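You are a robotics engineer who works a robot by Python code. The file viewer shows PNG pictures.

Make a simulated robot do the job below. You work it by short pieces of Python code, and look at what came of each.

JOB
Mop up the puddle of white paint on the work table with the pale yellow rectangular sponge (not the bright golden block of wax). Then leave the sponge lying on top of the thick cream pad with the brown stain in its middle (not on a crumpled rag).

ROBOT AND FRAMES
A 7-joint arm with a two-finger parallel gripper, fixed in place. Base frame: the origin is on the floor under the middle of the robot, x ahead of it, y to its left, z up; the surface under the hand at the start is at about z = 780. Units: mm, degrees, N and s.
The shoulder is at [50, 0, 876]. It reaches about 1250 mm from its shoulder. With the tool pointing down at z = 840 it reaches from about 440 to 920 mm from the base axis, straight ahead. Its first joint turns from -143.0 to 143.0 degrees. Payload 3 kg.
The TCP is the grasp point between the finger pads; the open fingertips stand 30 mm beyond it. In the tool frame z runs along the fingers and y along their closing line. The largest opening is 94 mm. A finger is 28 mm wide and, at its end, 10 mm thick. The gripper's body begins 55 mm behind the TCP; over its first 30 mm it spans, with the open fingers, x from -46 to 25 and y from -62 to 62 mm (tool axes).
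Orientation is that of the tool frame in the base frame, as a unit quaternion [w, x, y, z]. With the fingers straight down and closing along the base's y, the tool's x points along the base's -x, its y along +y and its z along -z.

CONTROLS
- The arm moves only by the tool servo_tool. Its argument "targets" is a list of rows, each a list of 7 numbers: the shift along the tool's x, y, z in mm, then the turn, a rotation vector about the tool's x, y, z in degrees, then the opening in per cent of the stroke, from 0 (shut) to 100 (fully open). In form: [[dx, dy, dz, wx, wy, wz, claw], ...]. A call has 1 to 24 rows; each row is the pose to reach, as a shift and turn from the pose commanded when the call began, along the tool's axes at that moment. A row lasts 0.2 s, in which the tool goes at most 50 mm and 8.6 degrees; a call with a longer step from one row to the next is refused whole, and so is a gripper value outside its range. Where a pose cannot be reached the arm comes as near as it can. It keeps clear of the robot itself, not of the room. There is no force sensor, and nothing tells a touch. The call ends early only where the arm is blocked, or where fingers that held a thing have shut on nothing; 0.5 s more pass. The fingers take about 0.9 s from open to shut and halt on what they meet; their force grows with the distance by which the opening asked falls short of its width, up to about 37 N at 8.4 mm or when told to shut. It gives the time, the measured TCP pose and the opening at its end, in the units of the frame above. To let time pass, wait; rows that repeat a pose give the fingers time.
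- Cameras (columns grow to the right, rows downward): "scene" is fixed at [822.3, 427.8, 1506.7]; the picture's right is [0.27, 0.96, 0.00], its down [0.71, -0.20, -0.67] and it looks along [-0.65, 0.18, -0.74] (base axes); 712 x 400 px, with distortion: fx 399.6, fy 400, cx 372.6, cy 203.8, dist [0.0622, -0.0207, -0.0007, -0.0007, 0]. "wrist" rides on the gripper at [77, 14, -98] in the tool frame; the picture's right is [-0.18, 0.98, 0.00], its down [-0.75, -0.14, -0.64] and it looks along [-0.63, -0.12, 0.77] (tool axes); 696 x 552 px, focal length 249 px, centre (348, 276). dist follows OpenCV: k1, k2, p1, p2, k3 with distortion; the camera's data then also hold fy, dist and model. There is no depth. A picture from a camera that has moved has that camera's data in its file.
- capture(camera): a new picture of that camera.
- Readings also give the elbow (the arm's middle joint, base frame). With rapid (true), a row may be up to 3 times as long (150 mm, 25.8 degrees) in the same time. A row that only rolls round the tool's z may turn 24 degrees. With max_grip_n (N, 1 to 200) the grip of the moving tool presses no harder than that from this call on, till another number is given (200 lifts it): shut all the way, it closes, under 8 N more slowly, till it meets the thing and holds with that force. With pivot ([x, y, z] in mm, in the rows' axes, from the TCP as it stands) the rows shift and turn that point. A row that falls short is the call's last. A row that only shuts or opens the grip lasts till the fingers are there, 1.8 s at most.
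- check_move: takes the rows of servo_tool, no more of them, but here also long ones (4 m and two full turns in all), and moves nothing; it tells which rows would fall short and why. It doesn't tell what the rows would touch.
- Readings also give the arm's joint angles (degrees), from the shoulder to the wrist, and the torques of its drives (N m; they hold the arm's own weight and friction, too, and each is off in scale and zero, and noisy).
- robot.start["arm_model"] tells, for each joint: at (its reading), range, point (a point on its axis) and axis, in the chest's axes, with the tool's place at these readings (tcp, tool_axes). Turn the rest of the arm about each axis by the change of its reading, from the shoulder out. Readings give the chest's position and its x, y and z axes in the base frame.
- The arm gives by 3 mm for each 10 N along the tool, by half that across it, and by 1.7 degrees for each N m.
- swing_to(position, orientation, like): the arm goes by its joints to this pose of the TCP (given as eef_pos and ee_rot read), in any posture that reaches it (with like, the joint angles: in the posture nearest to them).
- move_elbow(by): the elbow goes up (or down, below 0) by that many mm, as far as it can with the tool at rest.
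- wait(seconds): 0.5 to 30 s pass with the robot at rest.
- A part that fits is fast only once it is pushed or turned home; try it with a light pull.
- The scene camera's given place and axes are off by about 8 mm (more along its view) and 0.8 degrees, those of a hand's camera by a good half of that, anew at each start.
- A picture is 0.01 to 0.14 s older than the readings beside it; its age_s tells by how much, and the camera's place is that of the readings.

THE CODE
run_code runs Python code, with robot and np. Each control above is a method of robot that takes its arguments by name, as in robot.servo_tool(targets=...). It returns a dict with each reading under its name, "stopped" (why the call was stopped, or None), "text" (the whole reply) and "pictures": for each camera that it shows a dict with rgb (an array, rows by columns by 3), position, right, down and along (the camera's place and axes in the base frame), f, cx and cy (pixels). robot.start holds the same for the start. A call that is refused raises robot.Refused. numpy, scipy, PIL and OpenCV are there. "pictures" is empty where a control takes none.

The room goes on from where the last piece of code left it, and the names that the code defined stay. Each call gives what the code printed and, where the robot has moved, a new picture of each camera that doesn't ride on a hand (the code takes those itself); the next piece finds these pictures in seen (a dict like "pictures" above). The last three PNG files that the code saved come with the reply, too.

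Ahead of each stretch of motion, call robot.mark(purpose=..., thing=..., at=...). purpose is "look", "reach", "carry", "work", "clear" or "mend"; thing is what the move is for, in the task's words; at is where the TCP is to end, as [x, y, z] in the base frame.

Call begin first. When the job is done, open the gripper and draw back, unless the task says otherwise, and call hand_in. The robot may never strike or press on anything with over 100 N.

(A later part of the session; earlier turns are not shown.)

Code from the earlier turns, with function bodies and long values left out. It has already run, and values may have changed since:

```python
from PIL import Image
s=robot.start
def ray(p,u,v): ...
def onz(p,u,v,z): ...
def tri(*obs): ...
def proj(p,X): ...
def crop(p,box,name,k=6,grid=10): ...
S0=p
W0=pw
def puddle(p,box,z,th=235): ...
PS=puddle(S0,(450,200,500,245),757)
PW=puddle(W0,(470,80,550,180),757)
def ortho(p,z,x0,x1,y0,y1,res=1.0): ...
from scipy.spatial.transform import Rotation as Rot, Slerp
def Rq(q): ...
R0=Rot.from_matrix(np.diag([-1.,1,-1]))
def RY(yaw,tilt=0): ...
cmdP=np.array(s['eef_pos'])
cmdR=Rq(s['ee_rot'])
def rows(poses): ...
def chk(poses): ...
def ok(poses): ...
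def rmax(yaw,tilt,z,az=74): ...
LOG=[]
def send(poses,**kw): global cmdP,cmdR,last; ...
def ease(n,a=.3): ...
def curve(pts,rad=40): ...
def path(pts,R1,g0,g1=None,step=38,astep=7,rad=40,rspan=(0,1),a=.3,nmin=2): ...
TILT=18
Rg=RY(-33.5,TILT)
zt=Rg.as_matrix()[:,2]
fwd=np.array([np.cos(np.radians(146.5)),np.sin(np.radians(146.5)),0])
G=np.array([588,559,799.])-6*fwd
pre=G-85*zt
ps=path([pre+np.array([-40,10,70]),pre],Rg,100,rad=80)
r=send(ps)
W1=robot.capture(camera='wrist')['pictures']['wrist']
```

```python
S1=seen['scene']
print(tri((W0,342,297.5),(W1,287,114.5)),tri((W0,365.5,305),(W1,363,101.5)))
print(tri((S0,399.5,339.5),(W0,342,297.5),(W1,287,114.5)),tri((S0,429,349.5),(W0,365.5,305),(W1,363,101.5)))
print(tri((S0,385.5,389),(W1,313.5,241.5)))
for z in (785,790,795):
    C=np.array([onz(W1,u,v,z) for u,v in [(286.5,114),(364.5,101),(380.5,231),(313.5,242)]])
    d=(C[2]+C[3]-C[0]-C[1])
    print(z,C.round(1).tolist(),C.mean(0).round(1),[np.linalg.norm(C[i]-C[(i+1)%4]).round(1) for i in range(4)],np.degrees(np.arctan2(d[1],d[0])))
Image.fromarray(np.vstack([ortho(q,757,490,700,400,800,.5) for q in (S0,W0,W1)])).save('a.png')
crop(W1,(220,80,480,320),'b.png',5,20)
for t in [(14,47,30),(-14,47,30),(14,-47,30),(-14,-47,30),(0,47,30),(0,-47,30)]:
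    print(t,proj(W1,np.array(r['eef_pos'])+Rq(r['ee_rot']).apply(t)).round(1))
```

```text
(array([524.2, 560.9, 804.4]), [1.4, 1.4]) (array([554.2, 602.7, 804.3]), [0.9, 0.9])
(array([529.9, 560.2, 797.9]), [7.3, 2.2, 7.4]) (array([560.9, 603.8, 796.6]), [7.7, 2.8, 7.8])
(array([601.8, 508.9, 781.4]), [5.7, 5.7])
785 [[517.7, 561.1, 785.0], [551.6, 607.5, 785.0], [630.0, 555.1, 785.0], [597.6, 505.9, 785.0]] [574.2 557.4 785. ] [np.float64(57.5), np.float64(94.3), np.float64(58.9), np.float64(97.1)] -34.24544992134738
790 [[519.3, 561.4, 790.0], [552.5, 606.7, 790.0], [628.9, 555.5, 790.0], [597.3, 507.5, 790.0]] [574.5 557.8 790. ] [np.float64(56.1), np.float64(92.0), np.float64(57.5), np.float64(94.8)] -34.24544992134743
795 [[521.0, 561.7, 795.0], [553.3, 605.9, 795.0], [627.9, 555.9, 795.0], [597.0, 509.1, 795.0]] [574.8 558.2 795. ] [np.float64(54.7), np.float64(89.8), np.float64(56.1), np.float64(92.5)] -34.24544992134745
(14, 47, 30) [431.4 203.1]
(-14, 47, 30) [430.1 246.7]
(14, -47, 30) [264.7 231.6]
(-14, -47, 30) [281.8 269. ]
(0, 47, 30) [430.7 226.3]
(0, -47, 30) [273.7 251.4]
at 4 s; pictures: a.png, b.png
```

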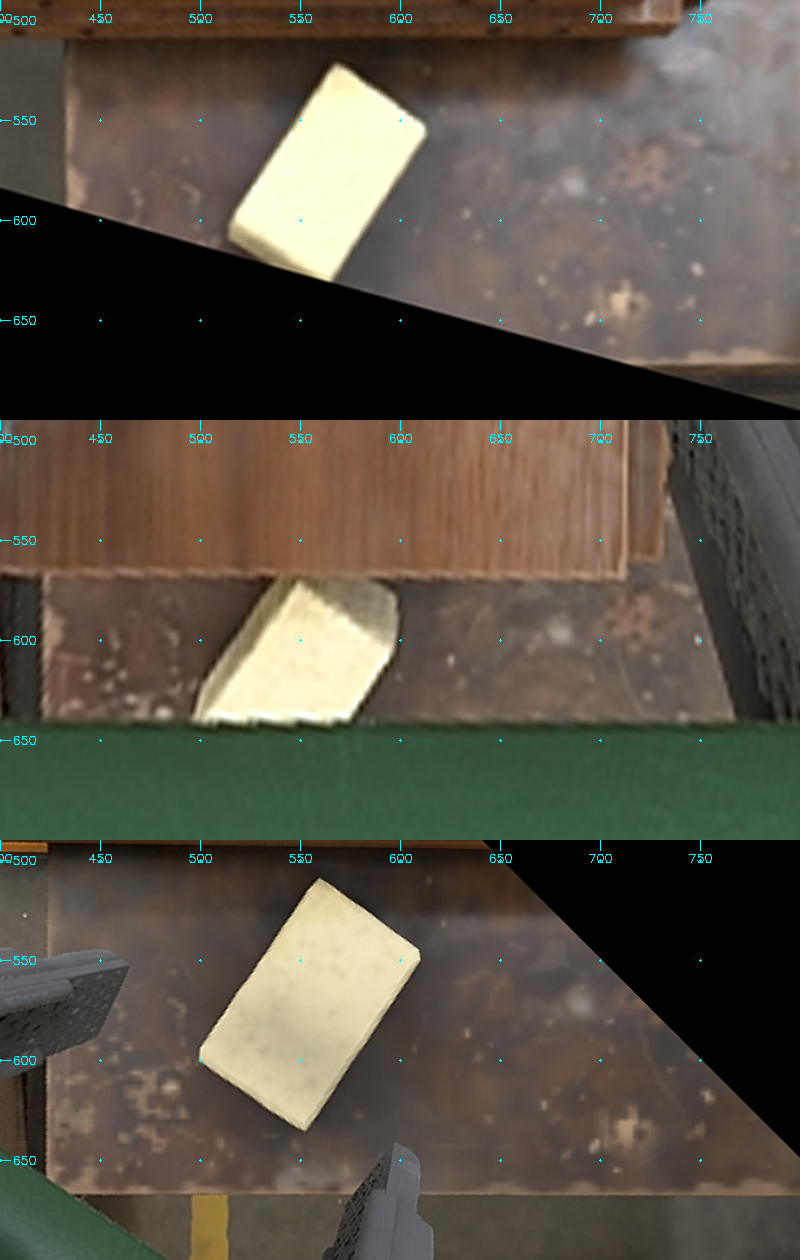

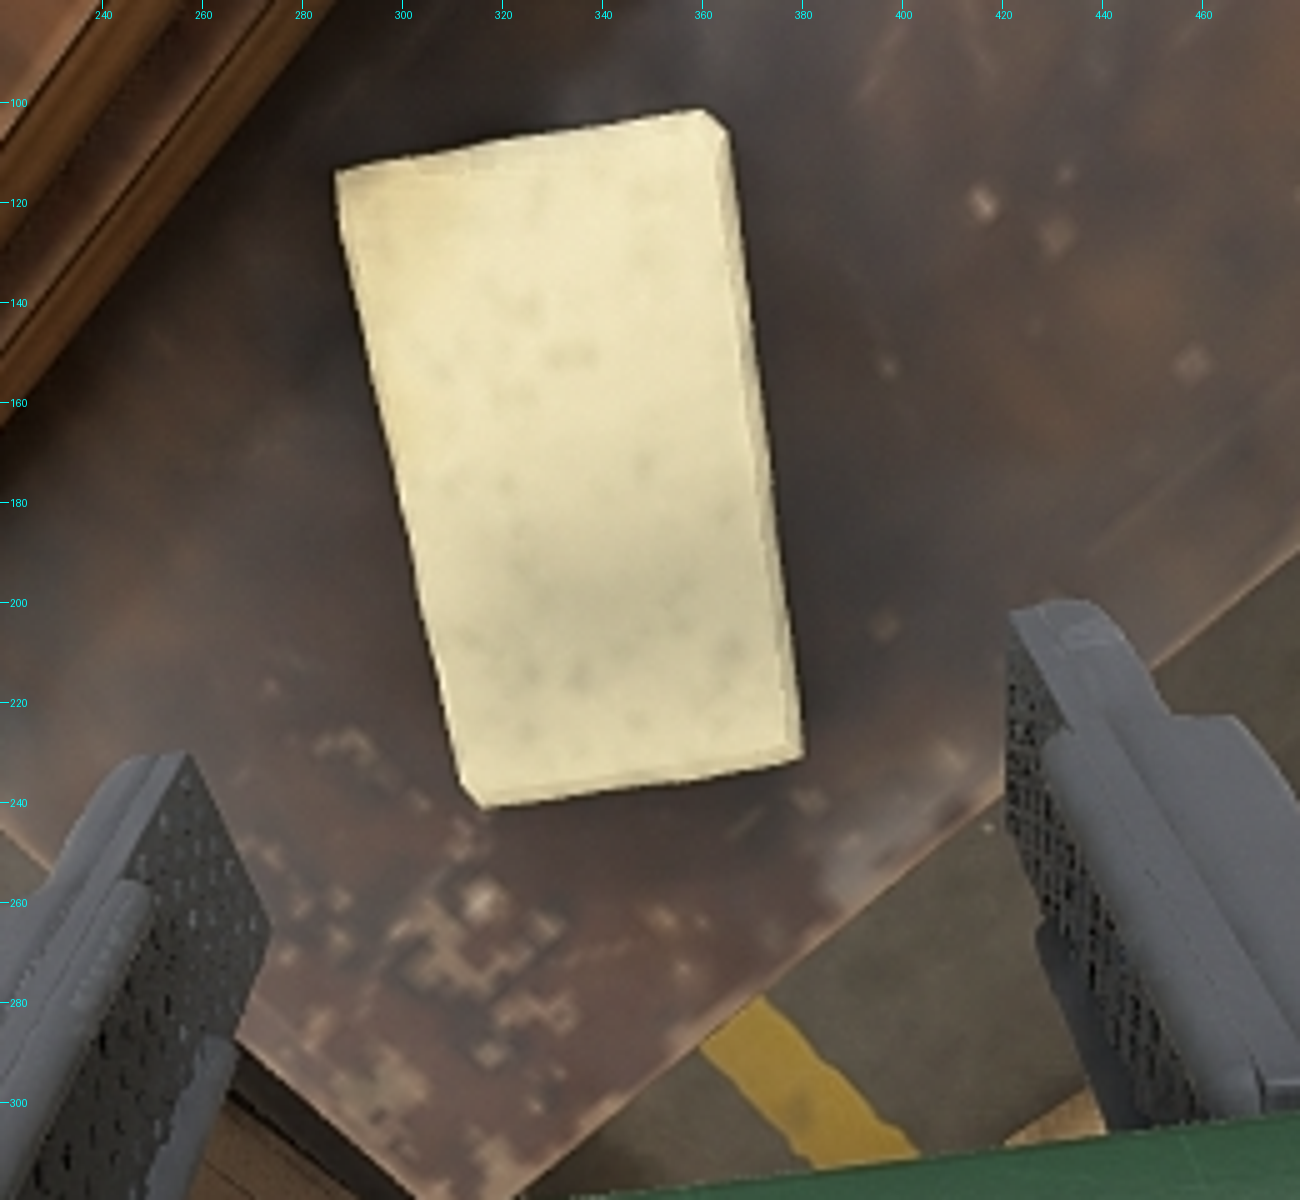

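```python
from scipy.optimize import least_squares
W0['tcp']=np.array(s['eef_pos']);W0['R']=Rq(s['ee_rot']);W1['tcp']=np.array(r['eef_pos']);W1['R']=Rq(r['ee_rot'])
def o2p(q,c,rw): return (q,*proj(q,(490+rw*.5,400+c*.5,757)))
F=[('t',[o2p(S0,697,269),o2p(W1,707,256)]),
('t',[o2p(S0,539,271),o2p(W0,522,264),o2p(W1,541,259)]),
('t',[o2p(S0,471,221),o2p(W0,451,240),o2p(W1,468,205)]),
('t',[o2p(S0,574,185),o2p(W0,561,212),o2p(W1,580,162)]),
('t',[o2p(S0,633,304),o2p(W1,641,293)]),
('t',[o2p(W0,167,294),o2p(W1,165,259)]),
('t',[(S0,*proj(S0,(PS.min(0)+PS.max(0))/2)),(W0,*proj(W0,(PW.min(0)+PW.max(0))/2))]),
('b',[(S0,391.5,211),(W0,361,132)]),('b',[(S0,406.3,208),(W0,391.5,126)]),('b',[(S0,283.5,235.5),(W0,169.5,170.5)]),('b',[(S0,300,231.5),(W0,194.5,165)]),
('b',[(S0,466.5,303),(W0,416,286)]),('b',[(S0,273.5,357.5),(W1,85,298)]),
('s',[(S0,399.5,339.3),(W0,342,297.5),(W1,286.5,114)]),('s',[(S0,428,348.7),(W0,364.5,304.5),(W1,361.5,101.5)]),('s',[(S0,385.5,389),(W1,311.5,237)])]
KNOWN=[(W1,W1['tcp']+W1['R'].apply(t),uv,1.5) for t,uv in [((14,47,30),(421.5,202)),((-14,47,30),(421,246)),((14,-47,30),(256.5,230)),((-14,-47,30),(273.5,266))]]
KNOWN+=[(S0,W0['tcp']+W0['R'].apply(t),uv,1.2) for t,uv in [((-14,52,30),(414.7,149)),((-14,-52,30),(360.8,160))]]
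def fix(q,x=None):
    x=CAL if x is None else x
    q2=dict(q)
    if 'R' in q: dp=q['R'].apply(x[:3]);dR=Rot.from_rotvec(q['R'].apply(x[3:6]),degrees=True)
    else: dp=x[6:9];dR=Rot.from_rotvec(x[9:12],degrees=True)
    q2['position']=np.array(q['position'])+dp
    for k in('right','down','along'): q2[k]=dR.apply(np.array(q[k]))
    return q2
def BA():
    global CAL
    gs=sorted({g for g,_ in F if g})
    X0=np.array([tri(*o)[0] for _,o in F])
    def res(x):
        cache={}
        def fx(q):
            if id(q) not in cache: cache[id(q)]=fix(q,x)
            return cache[id(q)]
        out=list(x[:12]/np.array([3,3,3,.35,.35,.35,6,6,6,.5,.5,.5]))
        Z=dict(zip(gs,x[12:12+len(gs)]));X=x[12+len(gs):].reshape(-1,3)
        for (g,o),P in zip(F,X):
            if g: out.append((P[2]-Z[g])/.5)
            for q,u,v in o: out+=list((proj(fx(q),P)-(u,v))/.6)
        for q,P,uv,sg in KNOWN: out+=list((proj(fx(q),P)-uv)/sg)
        return np.array(out)
    so=least_squares(res,np.r_[np.zeros(12),[780]*len(gs),X0.ravel()])
    CAL=so.x[:12];sd=np.sqrt(np.diag(np.linalg.inv(so.jac.T@so.jac)))
    print('cal',CAL.round(2),'z',gs,so.x[12:12+len(gs)].round(1),sd[12:12+len(gs)].round(1),'rms',np.sqrt((so.fun**2).mean()),'max',np.abs(so.fun).max())
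    return so.x[12+len(gs):].reshape(-1,3),dict(zip(gs,so.x[12:]))
X,Z=BA();print(X.round(1))
C=np.array([onz(fix(W1),u,v,Z['s']-1) for u,v in [(286.5,114),(364.5,101),(380.5,231),(312.5,242)]]);d=(C[2]+C[3]-C[0]-C[1])
print(C.mean(0).round(1),[np.linalg.norm(C[i]-C[(i+1)%4]).round(1) for i in range(4)],np.degrees(np.arctan2(d[1],d[0])))
crop(S0,(340,100,440,170),'a.png',10)
```

```text
cal [ 0.3   4.9  -1.79 -0.02 -0.4  -0.15 -7.37  4.22 -1.87 -0.24  0.61 -0.91] z ['b', 's', 't'] [825.8 804.5 776.6] [1.3 1.5 1.6] rms 0.9237918066387056 max 5.874286453527399
[[619.6 743.4 776.6]
 [620.4 666.8 776. ]
 [596.  632.8 776.8]
 [576.7 684.4 777. ]
 [636.7 712.8 776.7]
 [621.7 493.  776.7]
 [294.5 837.3 776.7]
 [246.9 644.1 825.9]
 [247.3 679.3 825.8]
 [245.2 398.7 825.9]
 [244.8 434.  826. ]
 [505.5 704.7 825.7]
 [502.9 346.4 825.7]
 [527.8 565.3 804.7]
 [557.6 606.4 804.6]
 [597.6 516.1 804.1]]
[579.3 561.8 803.5] [np.float64(52.8), np.float64(86.9), np.float64(55.1), np.float64(89.3)] -34.41404545365405
at 4 s; pictures: a.png
```

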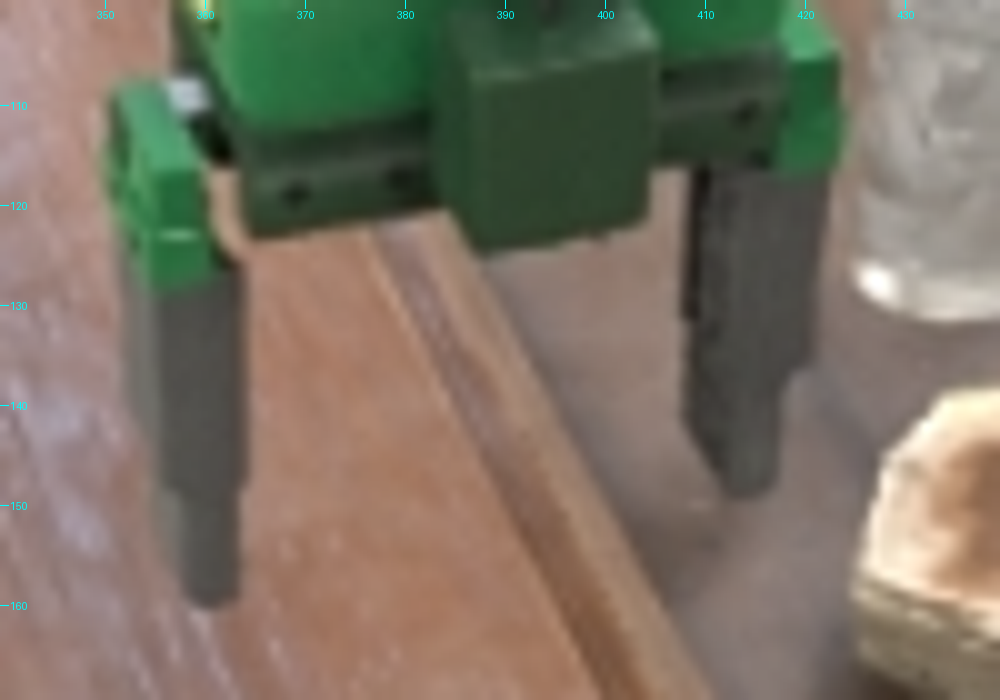

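```python
def resid():
    for (g,o),P in zip(F,X): print(g,P.round(1),[(proj(fix(q),P)-(u,v)).round(1).tolist() for q,u,v in o])
    for q,P,uv,sg in KNOWN: print((proj(fix(q),P)-uv).round(1))
resid()
K0=KNOWN;KNOWN=K0[:4];X,Z=BA();resid()
KNOWN=[];X,Z=BA()
```

```text
t [619.6 743.4 776.6] [[-0.3, -0.0], [0.1, 0.0]]
t [620.4 666.8 776. ] [[-0.0, 0.7], [0.6, 3.5], [-0.7, -0.8]]
t [596.  632.8 776.8] [[-0.6, 1.1], [0.4, -0.1], [-0.1, -0.4]]
t [576.7 684.4 777. ] [[-0.6, -0.6], [-0.3, -1.7], [0.6, 0.4]]
t [636.7 712.8 776.7] [[0.3, 0.1], [-0.1, -0.0]]
t [621.7 493.  776.7] [[-1.1, -0.1], [0.4, -0.2]]
t [294.5 837.3 776.7] [[0.3, -0.0], [-0.2, -0.1]]
b [246.9 644.1 825.9] [[0.2, 0.1], [-0.1, -0.0]]
b [247.3 679.3 825.8] [[0.0, -0.1], [-0.0, 0.0]]
b [245.2 398.7 825.9] [[-0.1, 0.2], [0.1, -0.1]]
b [244.8 434.  826. ] [[-0.3, 0.3], [0.2, -0.2]]
b [505.5 704.7 825.7] [[0.2, -0.3], [-0.3, 0.2]]
b [502.9 346.4 825.7] [[0.2, 0.3], [-0.2, 0.0]]
s [527.8 565.3 804.7] [[0.4, 0.3], [0.2, -0.9], [-0.1, 0.2]]
s [557.6 606.4 804.6] [[-0.6, 0.1], [0.3, -0.4], [0.2, 0.0]]
s [597.6 516.1 804.1] [[0.6, -1.6], [0.1, 0.9]]
[-0.8  0.2]
[-0.5 -0.8]
[ 0.4 -0. ]
[1.1 1. ]
[ 0.3 -0.8]
[ 0.8 -0.9]
cal [-0.17  4.89 -1.11  0.05 -0.36 -0.17 -7.77  3.07 -3.53 -0.15  0.59 -0.88] z ['b', 's', 't'] [825.2 803.8 776. ] [1.4 1.6 1.6] rms 0.9283418639249122 max 5.8953186542478875
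t [619.4 742.9 776. ] [[-0.4, -0.0], [0.1, 0.0]]
t [620.3 666.4 775.4] [[-0.0, 0.7], [0.6, 3.5], [-0.7, -0.8]]
t [595.9 632.5 776.2] [[-0.5, 1.1], [0.4, -0.1], [-0.1, -0.4]]
t [576.6 684.  776.4] [[-0.5, -0.6], [-0.3, -1.7], [0.6, 0.4]]
t [636.5 712.4 776.1] [[0.3, 0.1], [-0.1, -0.0]]
t [621.8 492.8 776.2] [[-1.1, -0.1], [0.4, -0.2]]
t [294.6 836.7 776.1] [[0.3, 0.0], [-0.2, -0.1]]
b [247.1 643.6 825.2] [[0.3, 0.1], [-0.1, -0.0]]
b [247.6 678.9 825.1] [[0.1, -0.2], [-0.1, 0.0]]
b [245.6 398.2 825.2] [[-0.2, 0.1], [0.1, -0.1]]
b [245.3 433.4 825.3] [[-0.3, 0.2], [0.2, -0.2]]
b [505.4 704.2 825.1] [[0.3, -0.3], [-0.3, 0.2]]
b [503.1 346.1 825.1] [[0.1, 0.2], [-0.1, 0.0]]
s [527.9 565.  804.1] [[0.5, 0.3], [0.2, -0.9], [-0.1, 0.2]]
s [557.6 606.1 804. ] [[-0.5, 0.1], [0.3, -0.4], [0.1, 0.0]]
s [597.6 515.9 803.4] [[0.6, -1.6], [0.1, 0.9]]
[-0.2  0. ]
[-0.1 -0.7]
[ 0.  -0.2]
[0.8 1.1]
cal [ 0.82  2.82 -2.19  0.01 -0.39 -0.22 -8.95  2.67 -3.57 -0.17  0.64 -0.81] z ['b', 's', 't'] [826.8 805.6 778. ] [2.8 2.9 3. ] rms 0.953793615796647 max 5.890817180539993
at 4 s; pictures: none, as the robot has not moved
```

```python
KNOWN=K0
F[1]=('t',[F[1][1][0],F[1][1][2]])
X,Z=BA();resid()
C=np.array([onz(fix(W1),u,v,Z['s']-1) for u,v in [(286.5,114),(364.5,101),(380.5,231),(312.5,242)]]);d=(C[2]+C[3]-C[0]-C[1])
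print(C.mean(0).round(1),[np.linalg.norm(C[i]-C[(i+1)%4]).round(1) for i in range(4)],np.degrees(np.arctan2(d[1],d[0])))
Image.fromarray(np.vstack([ortho(fix(q),Z['t'],490,700,400,800,.5) for q in (S0,W0,W1)])).save('a.png')
```

```text
cal [-0.39  4.89 -2.04 -0.03 -0.11 -0.15 -6.74  3.92 -1.99 -0.19  0.65 -0.84] z ['b', 's', 't'] [825.2 803.1 777.3] [1.3 1.5 1.6] rms 0.6483802486648472 max 2.243632614672606
t [619.3 743.4 777.2] [[-0.3, -0.1], [0.1, 0.0]]
t [620.6 666.6 777.4] [[0.1, 0.7], [-0.2, -0.3]]
t [595.6 633.  777.2] [[-0.6, 0.9], [0.5, 0.9], [-0.2, -0.5]]
t [576.3 684.6 777.4] [[-0.5, -0.7], [-0.1, -0.8], [0.4, 0.3]]
t [636.4 712.8 777.3] [[0.2, 0.0], [-0.1, -0.0]]
t [621.1 493.5 777.2] [[-1.0, 0.8], [0.2, -0.4]]
t [293.3 837.1 777.2] [[0.2, -0.2], [-0.1, 0.0]]
b [246.  644.1 825.2] [[0.3, 0.2], [-0.1, -0.1]]
b [246.5 679.4 825.2] [[0.1, -0.0], [-0.1, -0.0]]
b [244.4 398.3 825.2] [[-0.1, 0.2], [0.1, -0.1]]
b [244.  433.6 825.3] [[-0.3, 0.2], [0.2, -0.2]]
b [504.5 704.8 825. ] [[0.1, -0.4], [-0.1, 0.4]]
b [502.7 346.  825.1] [[0.2, 0.2], [-0.1, -0.0]]
s [527.1 565.4 803.3] [[0.3, 0.4], [0.2, -0.8], [-0.1, 0.1]]
s [557.1 606.7 803.2] [[-0.6, 0.2], [0.5, -0.2], [0.0, -0.0]]
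s [597.4 516.  802.7] [[0.4, -1.3], [0.1, 0.7]]
[-0.8  0.1]
[-0.5 -0.7]
[ 0.3 -0. ]
[1.  1.1]
[ 0.6 -0.6]
[ 1.1 -0.8]
[579.  561.9 802.1] [np.float64(53.3), np.float64(87.5), np.float64(55.5), np.float64(90.0)] -34.38452245477402
at 4 s; pictures: a.png
```

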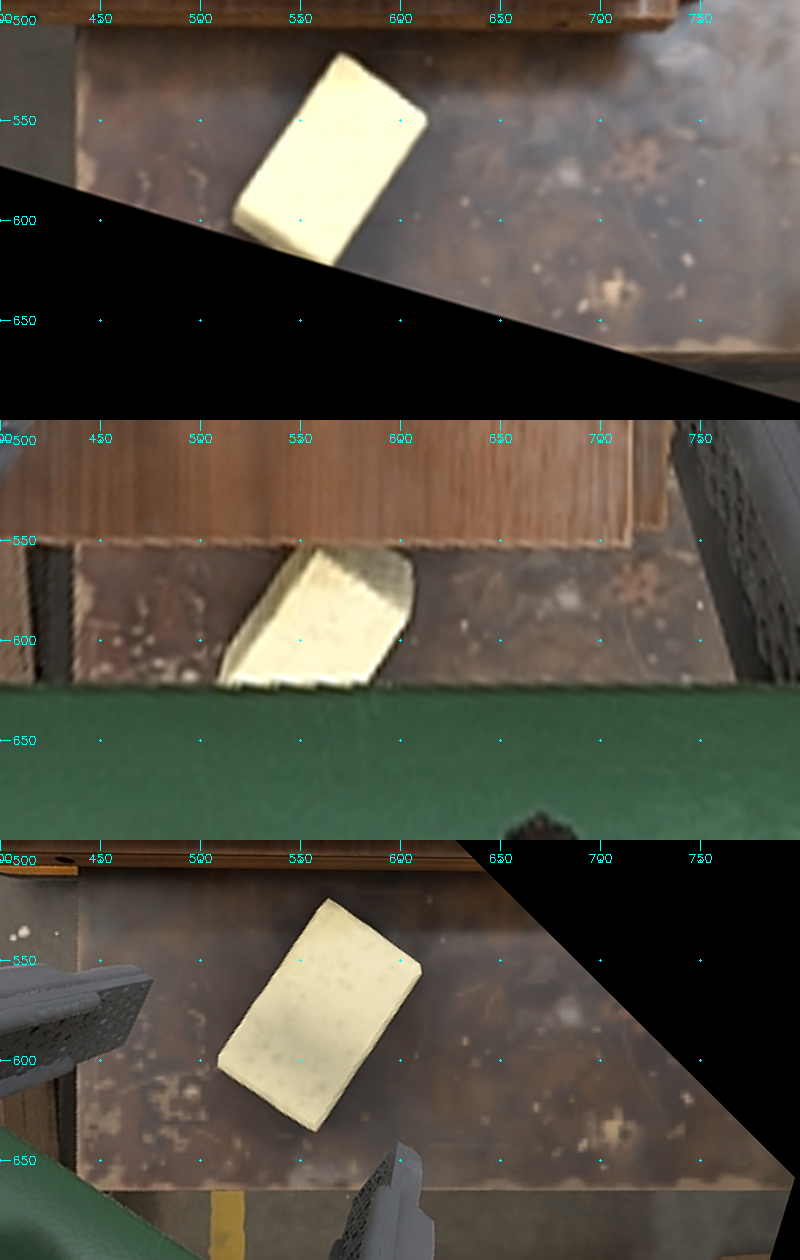

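```python
ZT=Z['t'];TILT=15
Rg=RY(-34.4,TILT);zt=Rg.as_matrix()[:,2]
fwd=np.array([np.cos(np.radians(145.6)),np.sin(np.radians(145.6)),0])
cmdP=cmdP+np.array([0,-1.5,.8])   # start reading's noise
G=np.array([579,562,817.])-5.5*fwd
ps=path([G-35*zt,G],Rg,100,85,step=18,rad=20)
print(len(ps));
robot.mark(purpose='reach',thing='pale yellow sponge',at=G.round().tolist())
r=send(ps)
def wrist(name=None):
    c=robot.capture(camera='wrist');q=c['pictures']['wrist']
    q['tcp']=np.array(last['eef_pos']);q['R']=Rq(last['ee_rot'])
    if name: Image.fromarray(q['rgb']).resize((1392,1104),Image.LANCZOS).save(name)
    return q
W2=wrist('a.png')
r=send([(G,Rg,0)],max_grip_n=18)
W3=wrist('b.png')
```

```text
6
t 5.2 pos [584.1, 561.2, 817.2] err [0.6 2.3 0.2] [ 0.02 -0.09  0.01] gap 80.5 
 q [-62.4, 22.8, 15.5, 9.1, 3.0, 26.0, 67.3] tau [0.29, -30.14, -2.49, -3.75, 1.01, -0.17, 0.08]
t 8.3 pos [584.2, 561.0, 817.8] err [0.7 2.1 0.8] [-0.09 -0.05  0.02] gap 25.2 
 q [-62.3, 22.9, 15.5, 9.0, 3.1, 26.1, 67.3] tau [0.22, -26.1, -2.63, -1.84, 0.86, -0.26, 0.17]
at 8 s; pictures: scene, a.png, b.png
```

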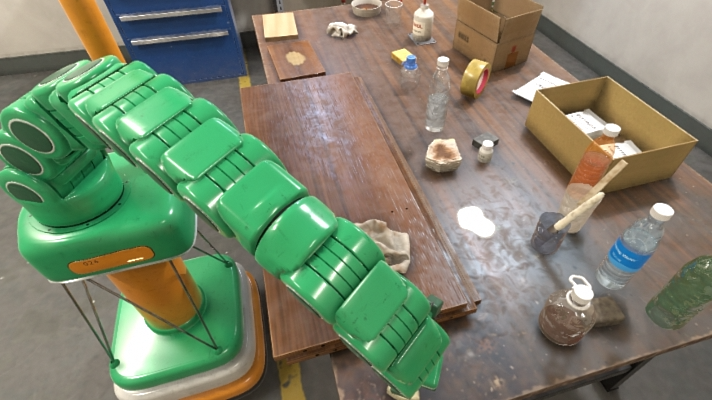

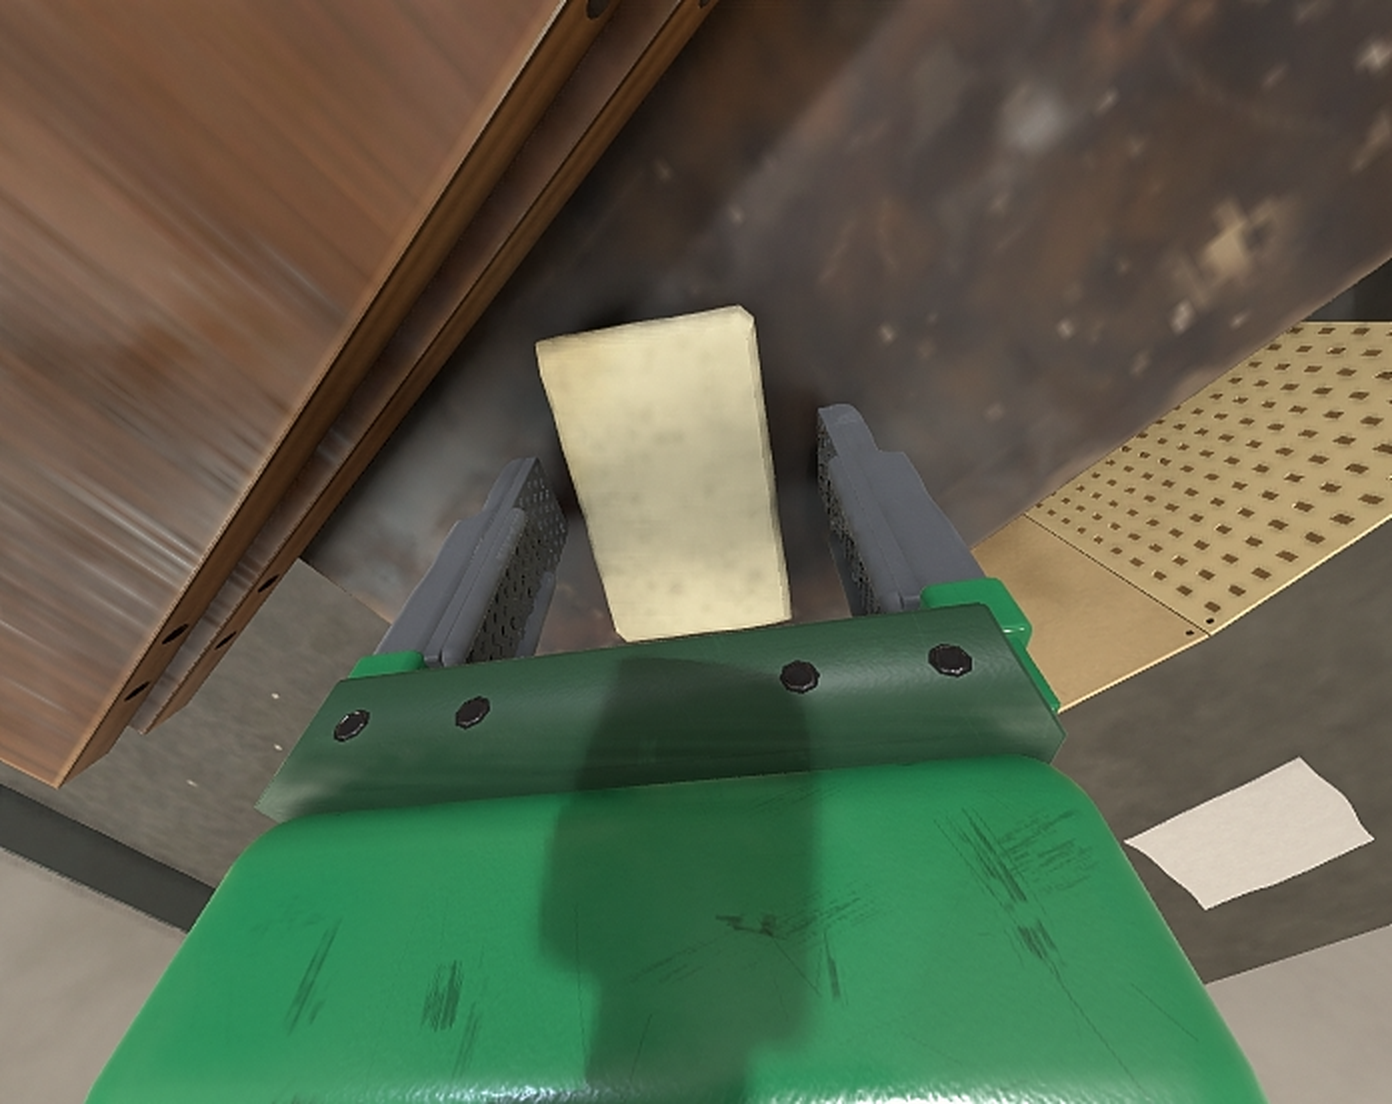

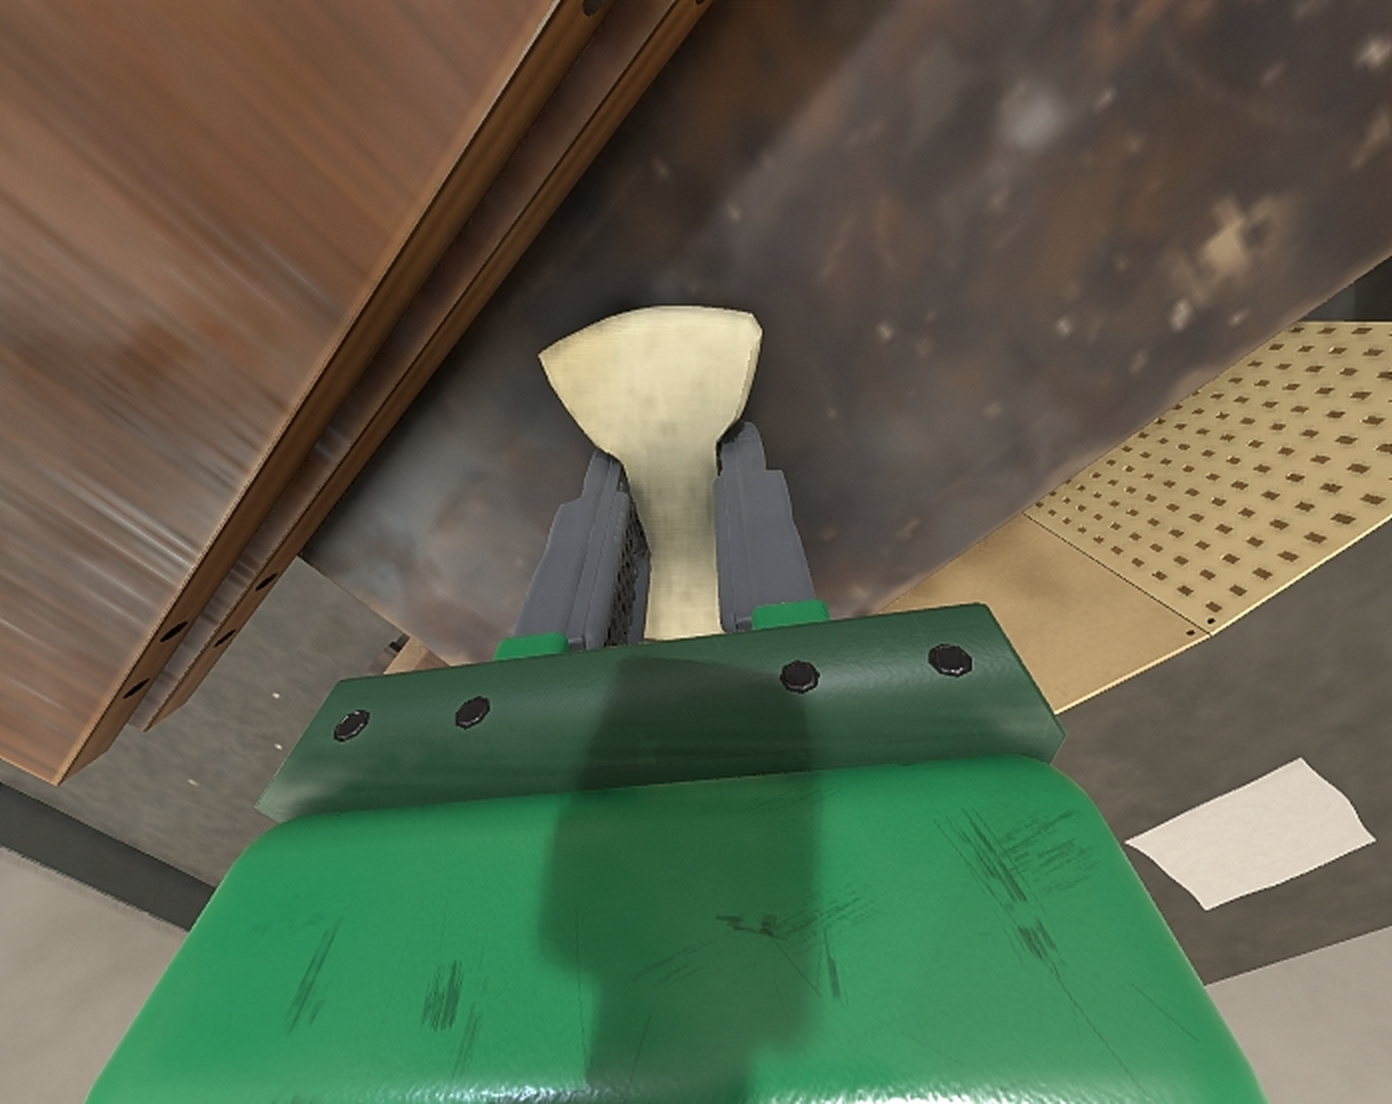

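```python
GR=43
r=send([(G,Rg,GR)])
W4=wrist('a.png')
# refine with W2
F[13][1].append((W2,268,171.5));F[14][1].append((W2,371,153));F[15][1].append((W2,307.5,315.5))
F[1][1].append((W2,532,164));F[2][1].append((W2,443.5,166.5));F[12][1].append((W2,30,393));F[3][1].append((W2,517,60))
X,Z=BA();ZT=Z['t']
PS=puddle(fix(S0),(450,200,500,245),ZT);PW=puddle(fix(W0),(470,80,550,180),ZT)
print(PS.min(0),PS.max(0),PW.min(0),PW.max(0))
Image.fromarray(np.hstack([ortho(fix(q),ZT,-50,480,680,1080,.5) for q in (S1,W0)])).save('b.png')
```

```text
t 8.9 pos [584.2, 561.0, 817.5] err [0.7 2.1 0.5] [-0.02 -0.19 -0.11] gap 41.6 
 q [-62.3, 22.9, 15.5, 8.9, 3.1, 26.1, 67.3] tau [0.25, -28.79, -2.87, -3.22, 0.87, -0.12, 0.18]
cal [-0.78  3.19 -2.54 -0.95  0.02  0.16 -9.85 -1.09  1.25  0.16  0.27 -1.2 ] z ['b', 's', 't'] [821.2 800.1 776.6] [1.1 1.  1.1] rms 1.3189786230279754 max 5.020939948333402
[247.87631877 801.79459255 776.56531188] [344.51350253 879.03220497 776.56531188] [246.25134223 804.26589726 776.56531188] [343.96819154 882.27132671 776.56531188]
at 9 s; pictures: scene, a.png, b.png
```

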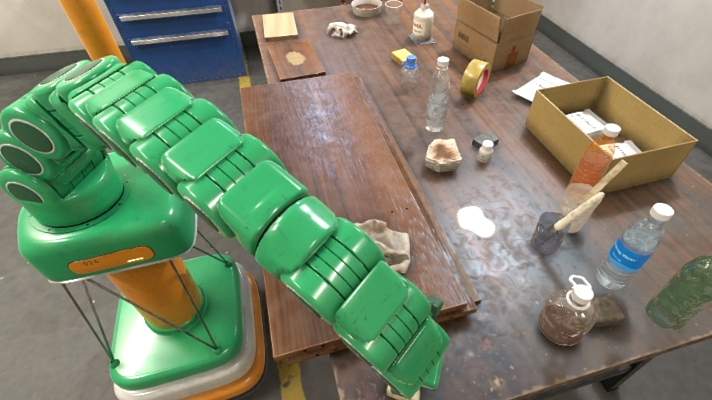

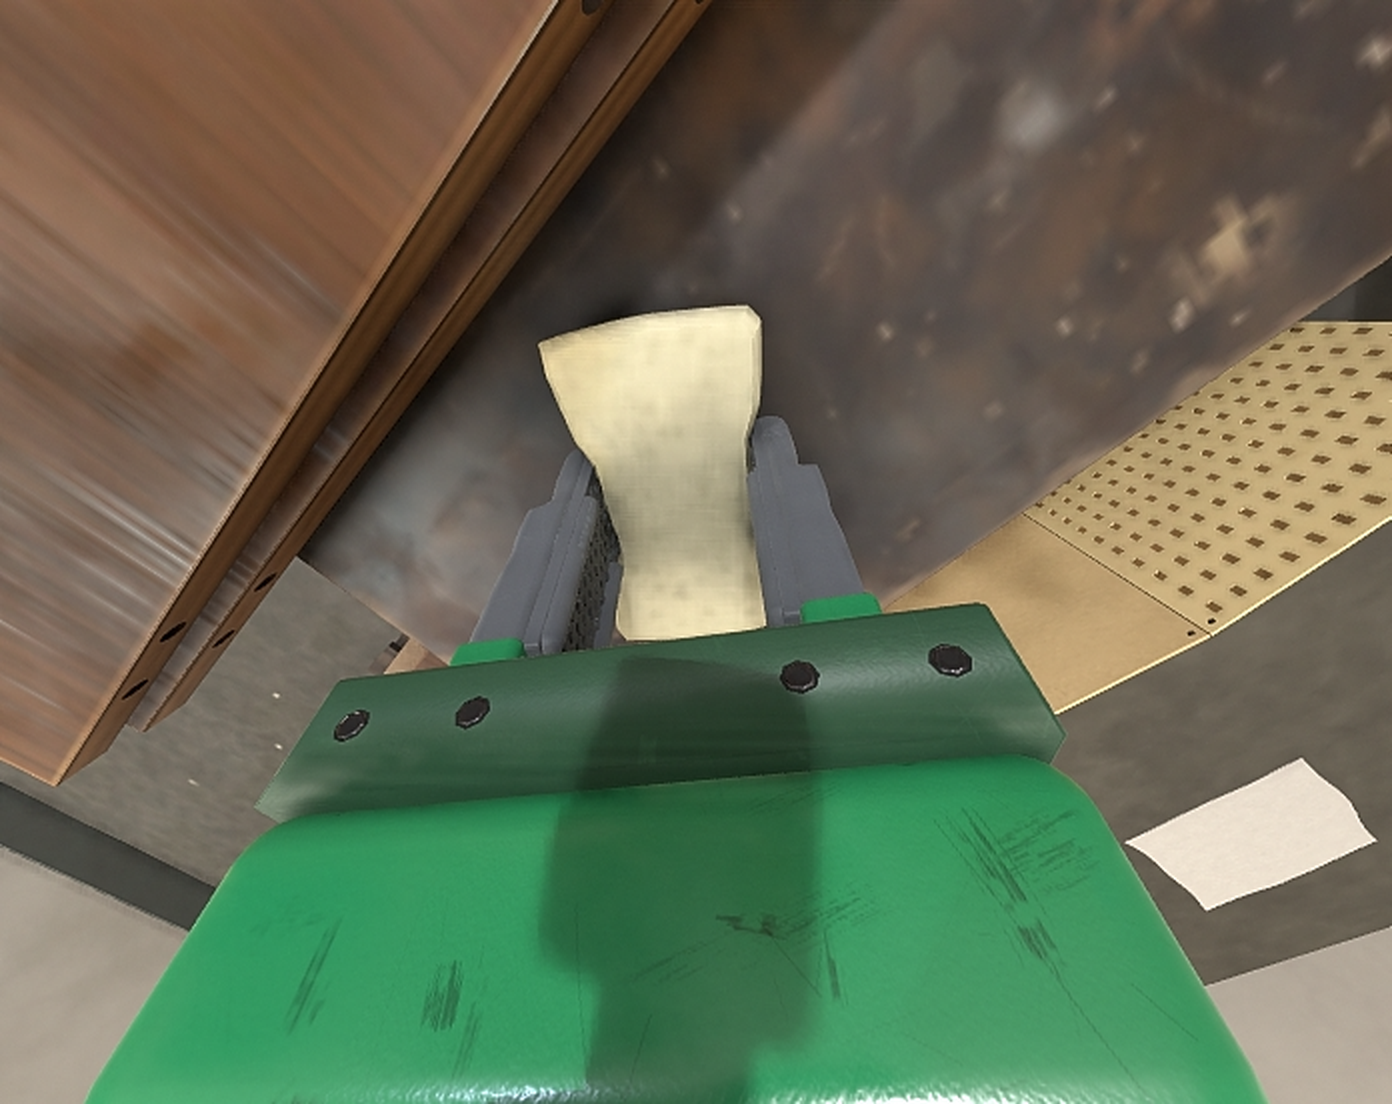

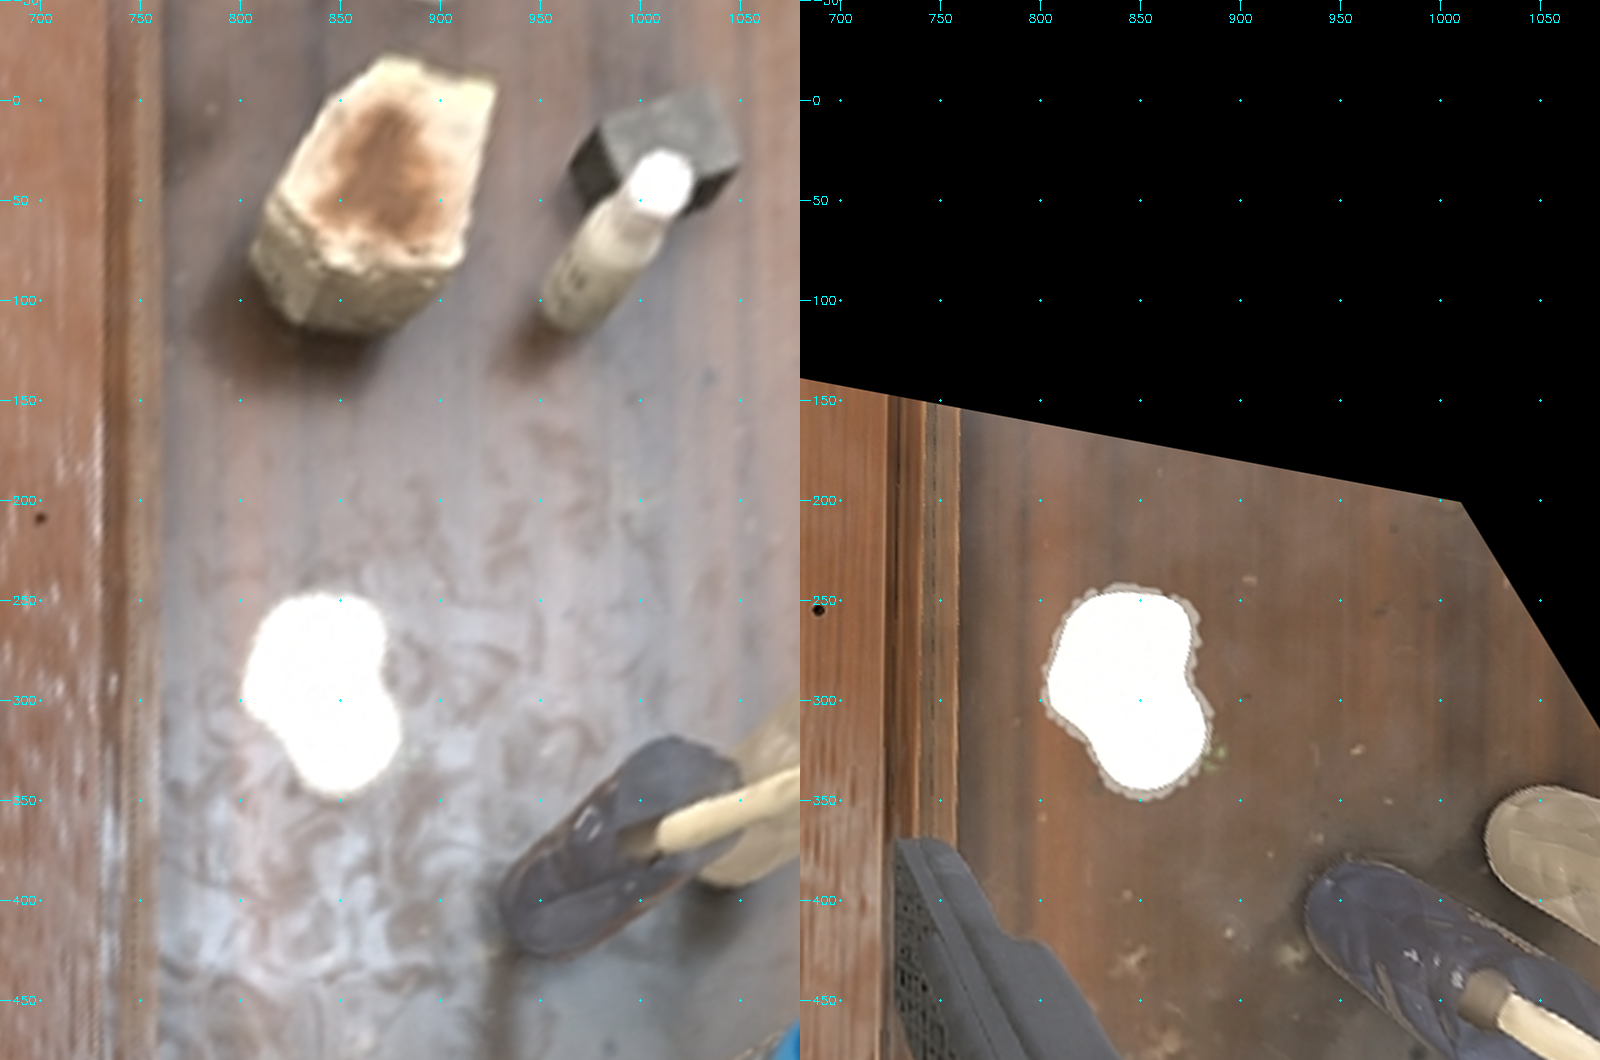

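```python
cmdP=cmdP+np.array([.4,1.2,.4])
YAW=-86;Rw=RY(YAW,TILT)
H=np.array([366,850,842.])
ps=path([cmdP+np.array([0,0,105]),(385,825,922),H],Rw,GR,step=36,rad=70,rspan=(.12,.88))
print(len(ps));chk(ps)
print(ok([(np.array([400,800,920]),Rw,GR),((366,862,815),Rw,GR),((215,862,815),Rw,GR),((215,815,815),Rw,GR),((366,815,815),Rw,GR)]))
print(np.array([q[0] for q in ps]).round())
if ok(ps):
    robot.mark(purpose='carry',thing='pale yellow sponge',at=H.tolist())
    r=send(ps)
    W5=wrist('a.png')
    Image.fromarray(ortho(fix(W5),ZT,0,480,680,1080,.5)).save('b.png')
```

```text
19
every row is in reach
True
[[584. 560. 823.]
 [584. 560. 835.]
 [584. 560. 853.]
 [584. 560. 877.]
 [577. 569. 904.]
 [559. 593. 919.]
 [539. 620. 922.]
 [518. 648. 922.]
 [497. 675. 922.]
 [477. 703. 922.]
 [456. 730. 922.]
 [435. 758. 922.]
 [415. 785. 921.]
 [395. 812. 913.]
 [380. 831. 896.]
 [374. 840. 875.]
 [370. 845. 858.]
 [367. 848. 847.]
 [366. 850. 842.]]
t 13.1 pos [367.6, 848.6, 841.7] err [ 1.6 -1.4 -0.3] [-0.2   0.1   0.18] gap 41.7 
 q [-81.0, 27.4, 9.3, 1.9, 5.5, 25.8, 147.4] tau [-0.42, -31.34, -0.18, -7.39, 0.49, 0.25, 0.08]
at 13 s; pictures: scene, a.png, b.png
```

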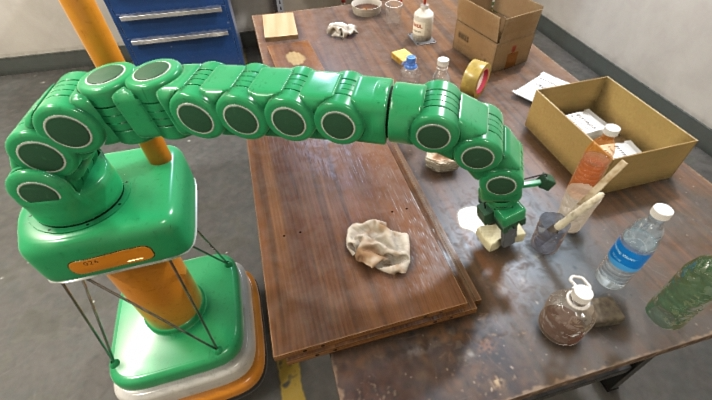

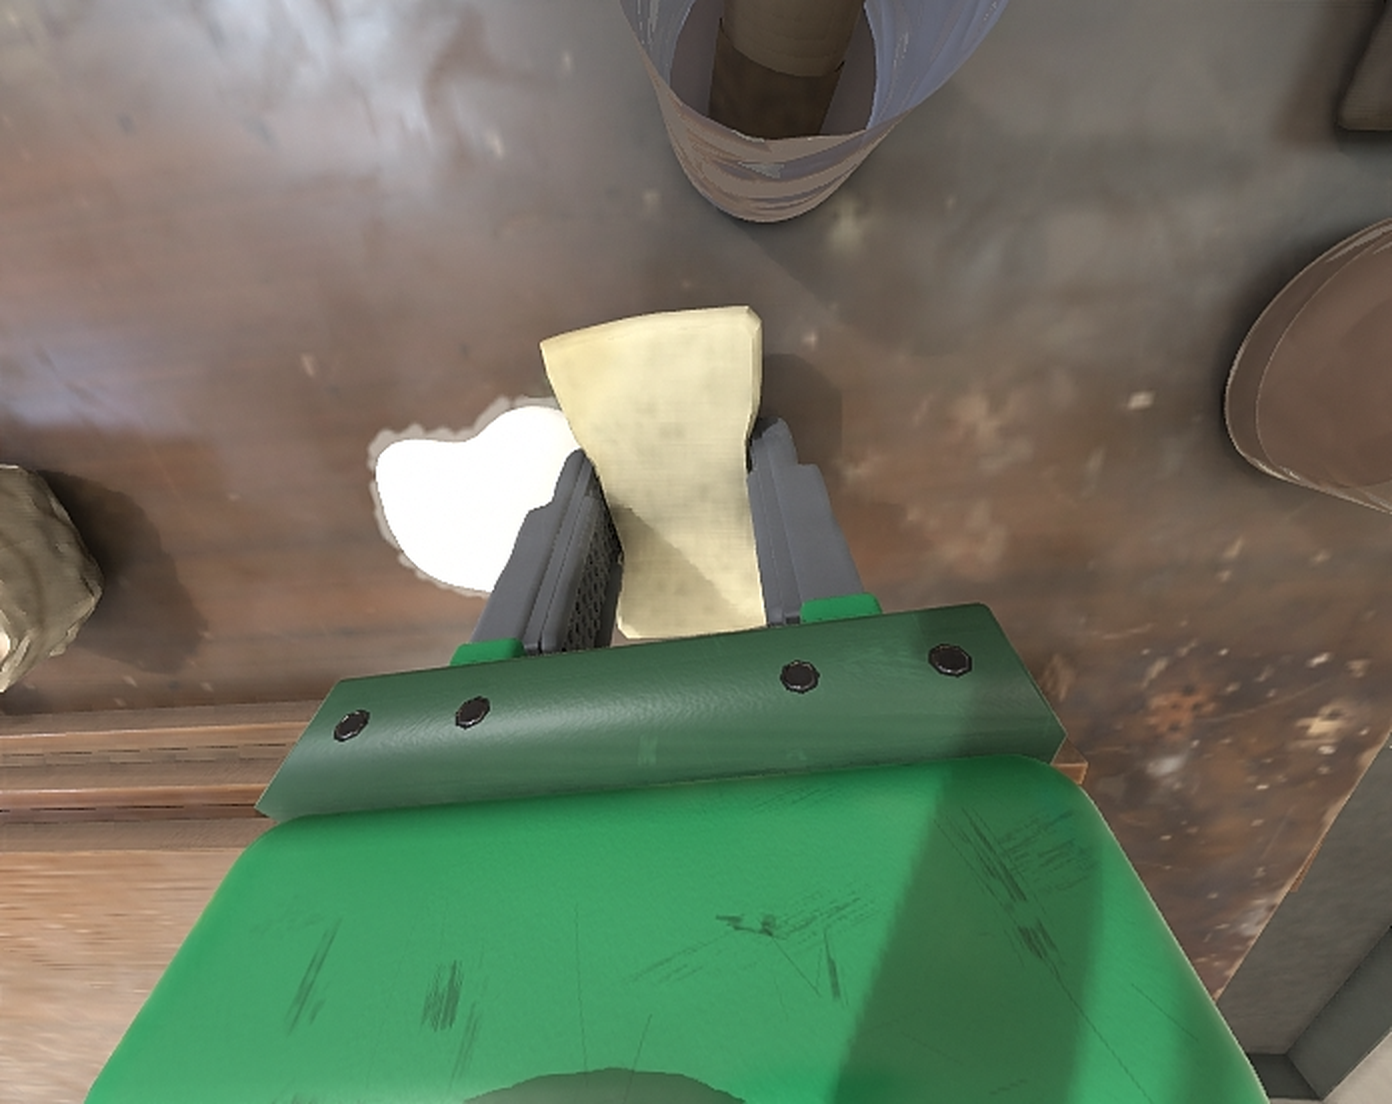

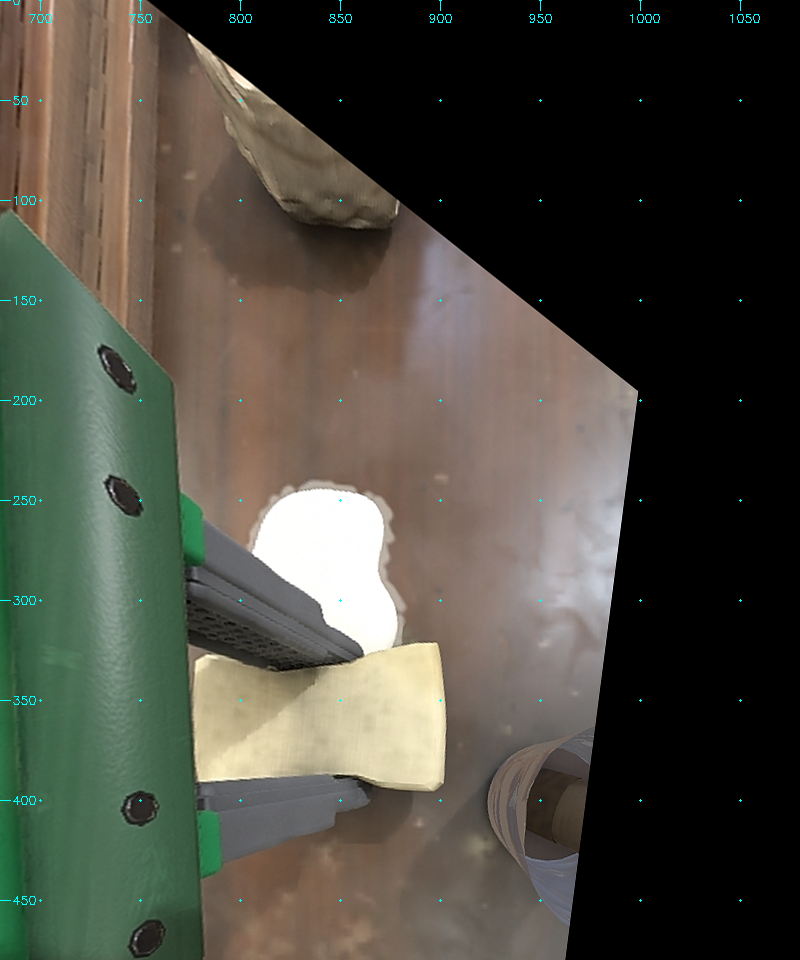

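```python
ZW=814.5
def line(pts,step):
    out,L=curve(pts,10);n=int(np.ceil(L[-1]/step))
    return [np.array([np.interp(x,L,out[:,k]) for k in range(3)]) for x in np.linspace(0,L[-1],n+1)[1:]]
pts=[(365.5,849.5,836),(365,849,826),(364,848,819),(362,848,ZW+.5)]+line([(362,848,ZW),(335,842,ZW),(285,837,ZW)],4)
ps=[(np.array(q,float),Rw,GR) for q in pts];print(len(ps))
robot.mark(purpose='work',thing='puddle of white paint',at=[285,837,ZW])
r=send(ps)
W6=wrist('a.png')
Image.fromarray(ortho(fix(W6),ZT,0,480,680,1080,.5)).save('b.png')
crop(robot.capture(camera='scene')['pictures']['scene'],(420,160,560,270),'c.png',7)
```

```text
24
t 18.2 pos [284.6, 834.8, 814.9] err [-0.4 -2.2  0.4] [-0.04 -0.23  0.22] gap 41.7 
 q [-85.5, 24.0, 9.4, 8.6, 1.1, 19.7, 152.2] tau [-0.34, -23.79, -2.04, 1.58, 0.61, 0.58, 0.18]
at 19 s; pictures: scene, a.png, b.png, c.png
```

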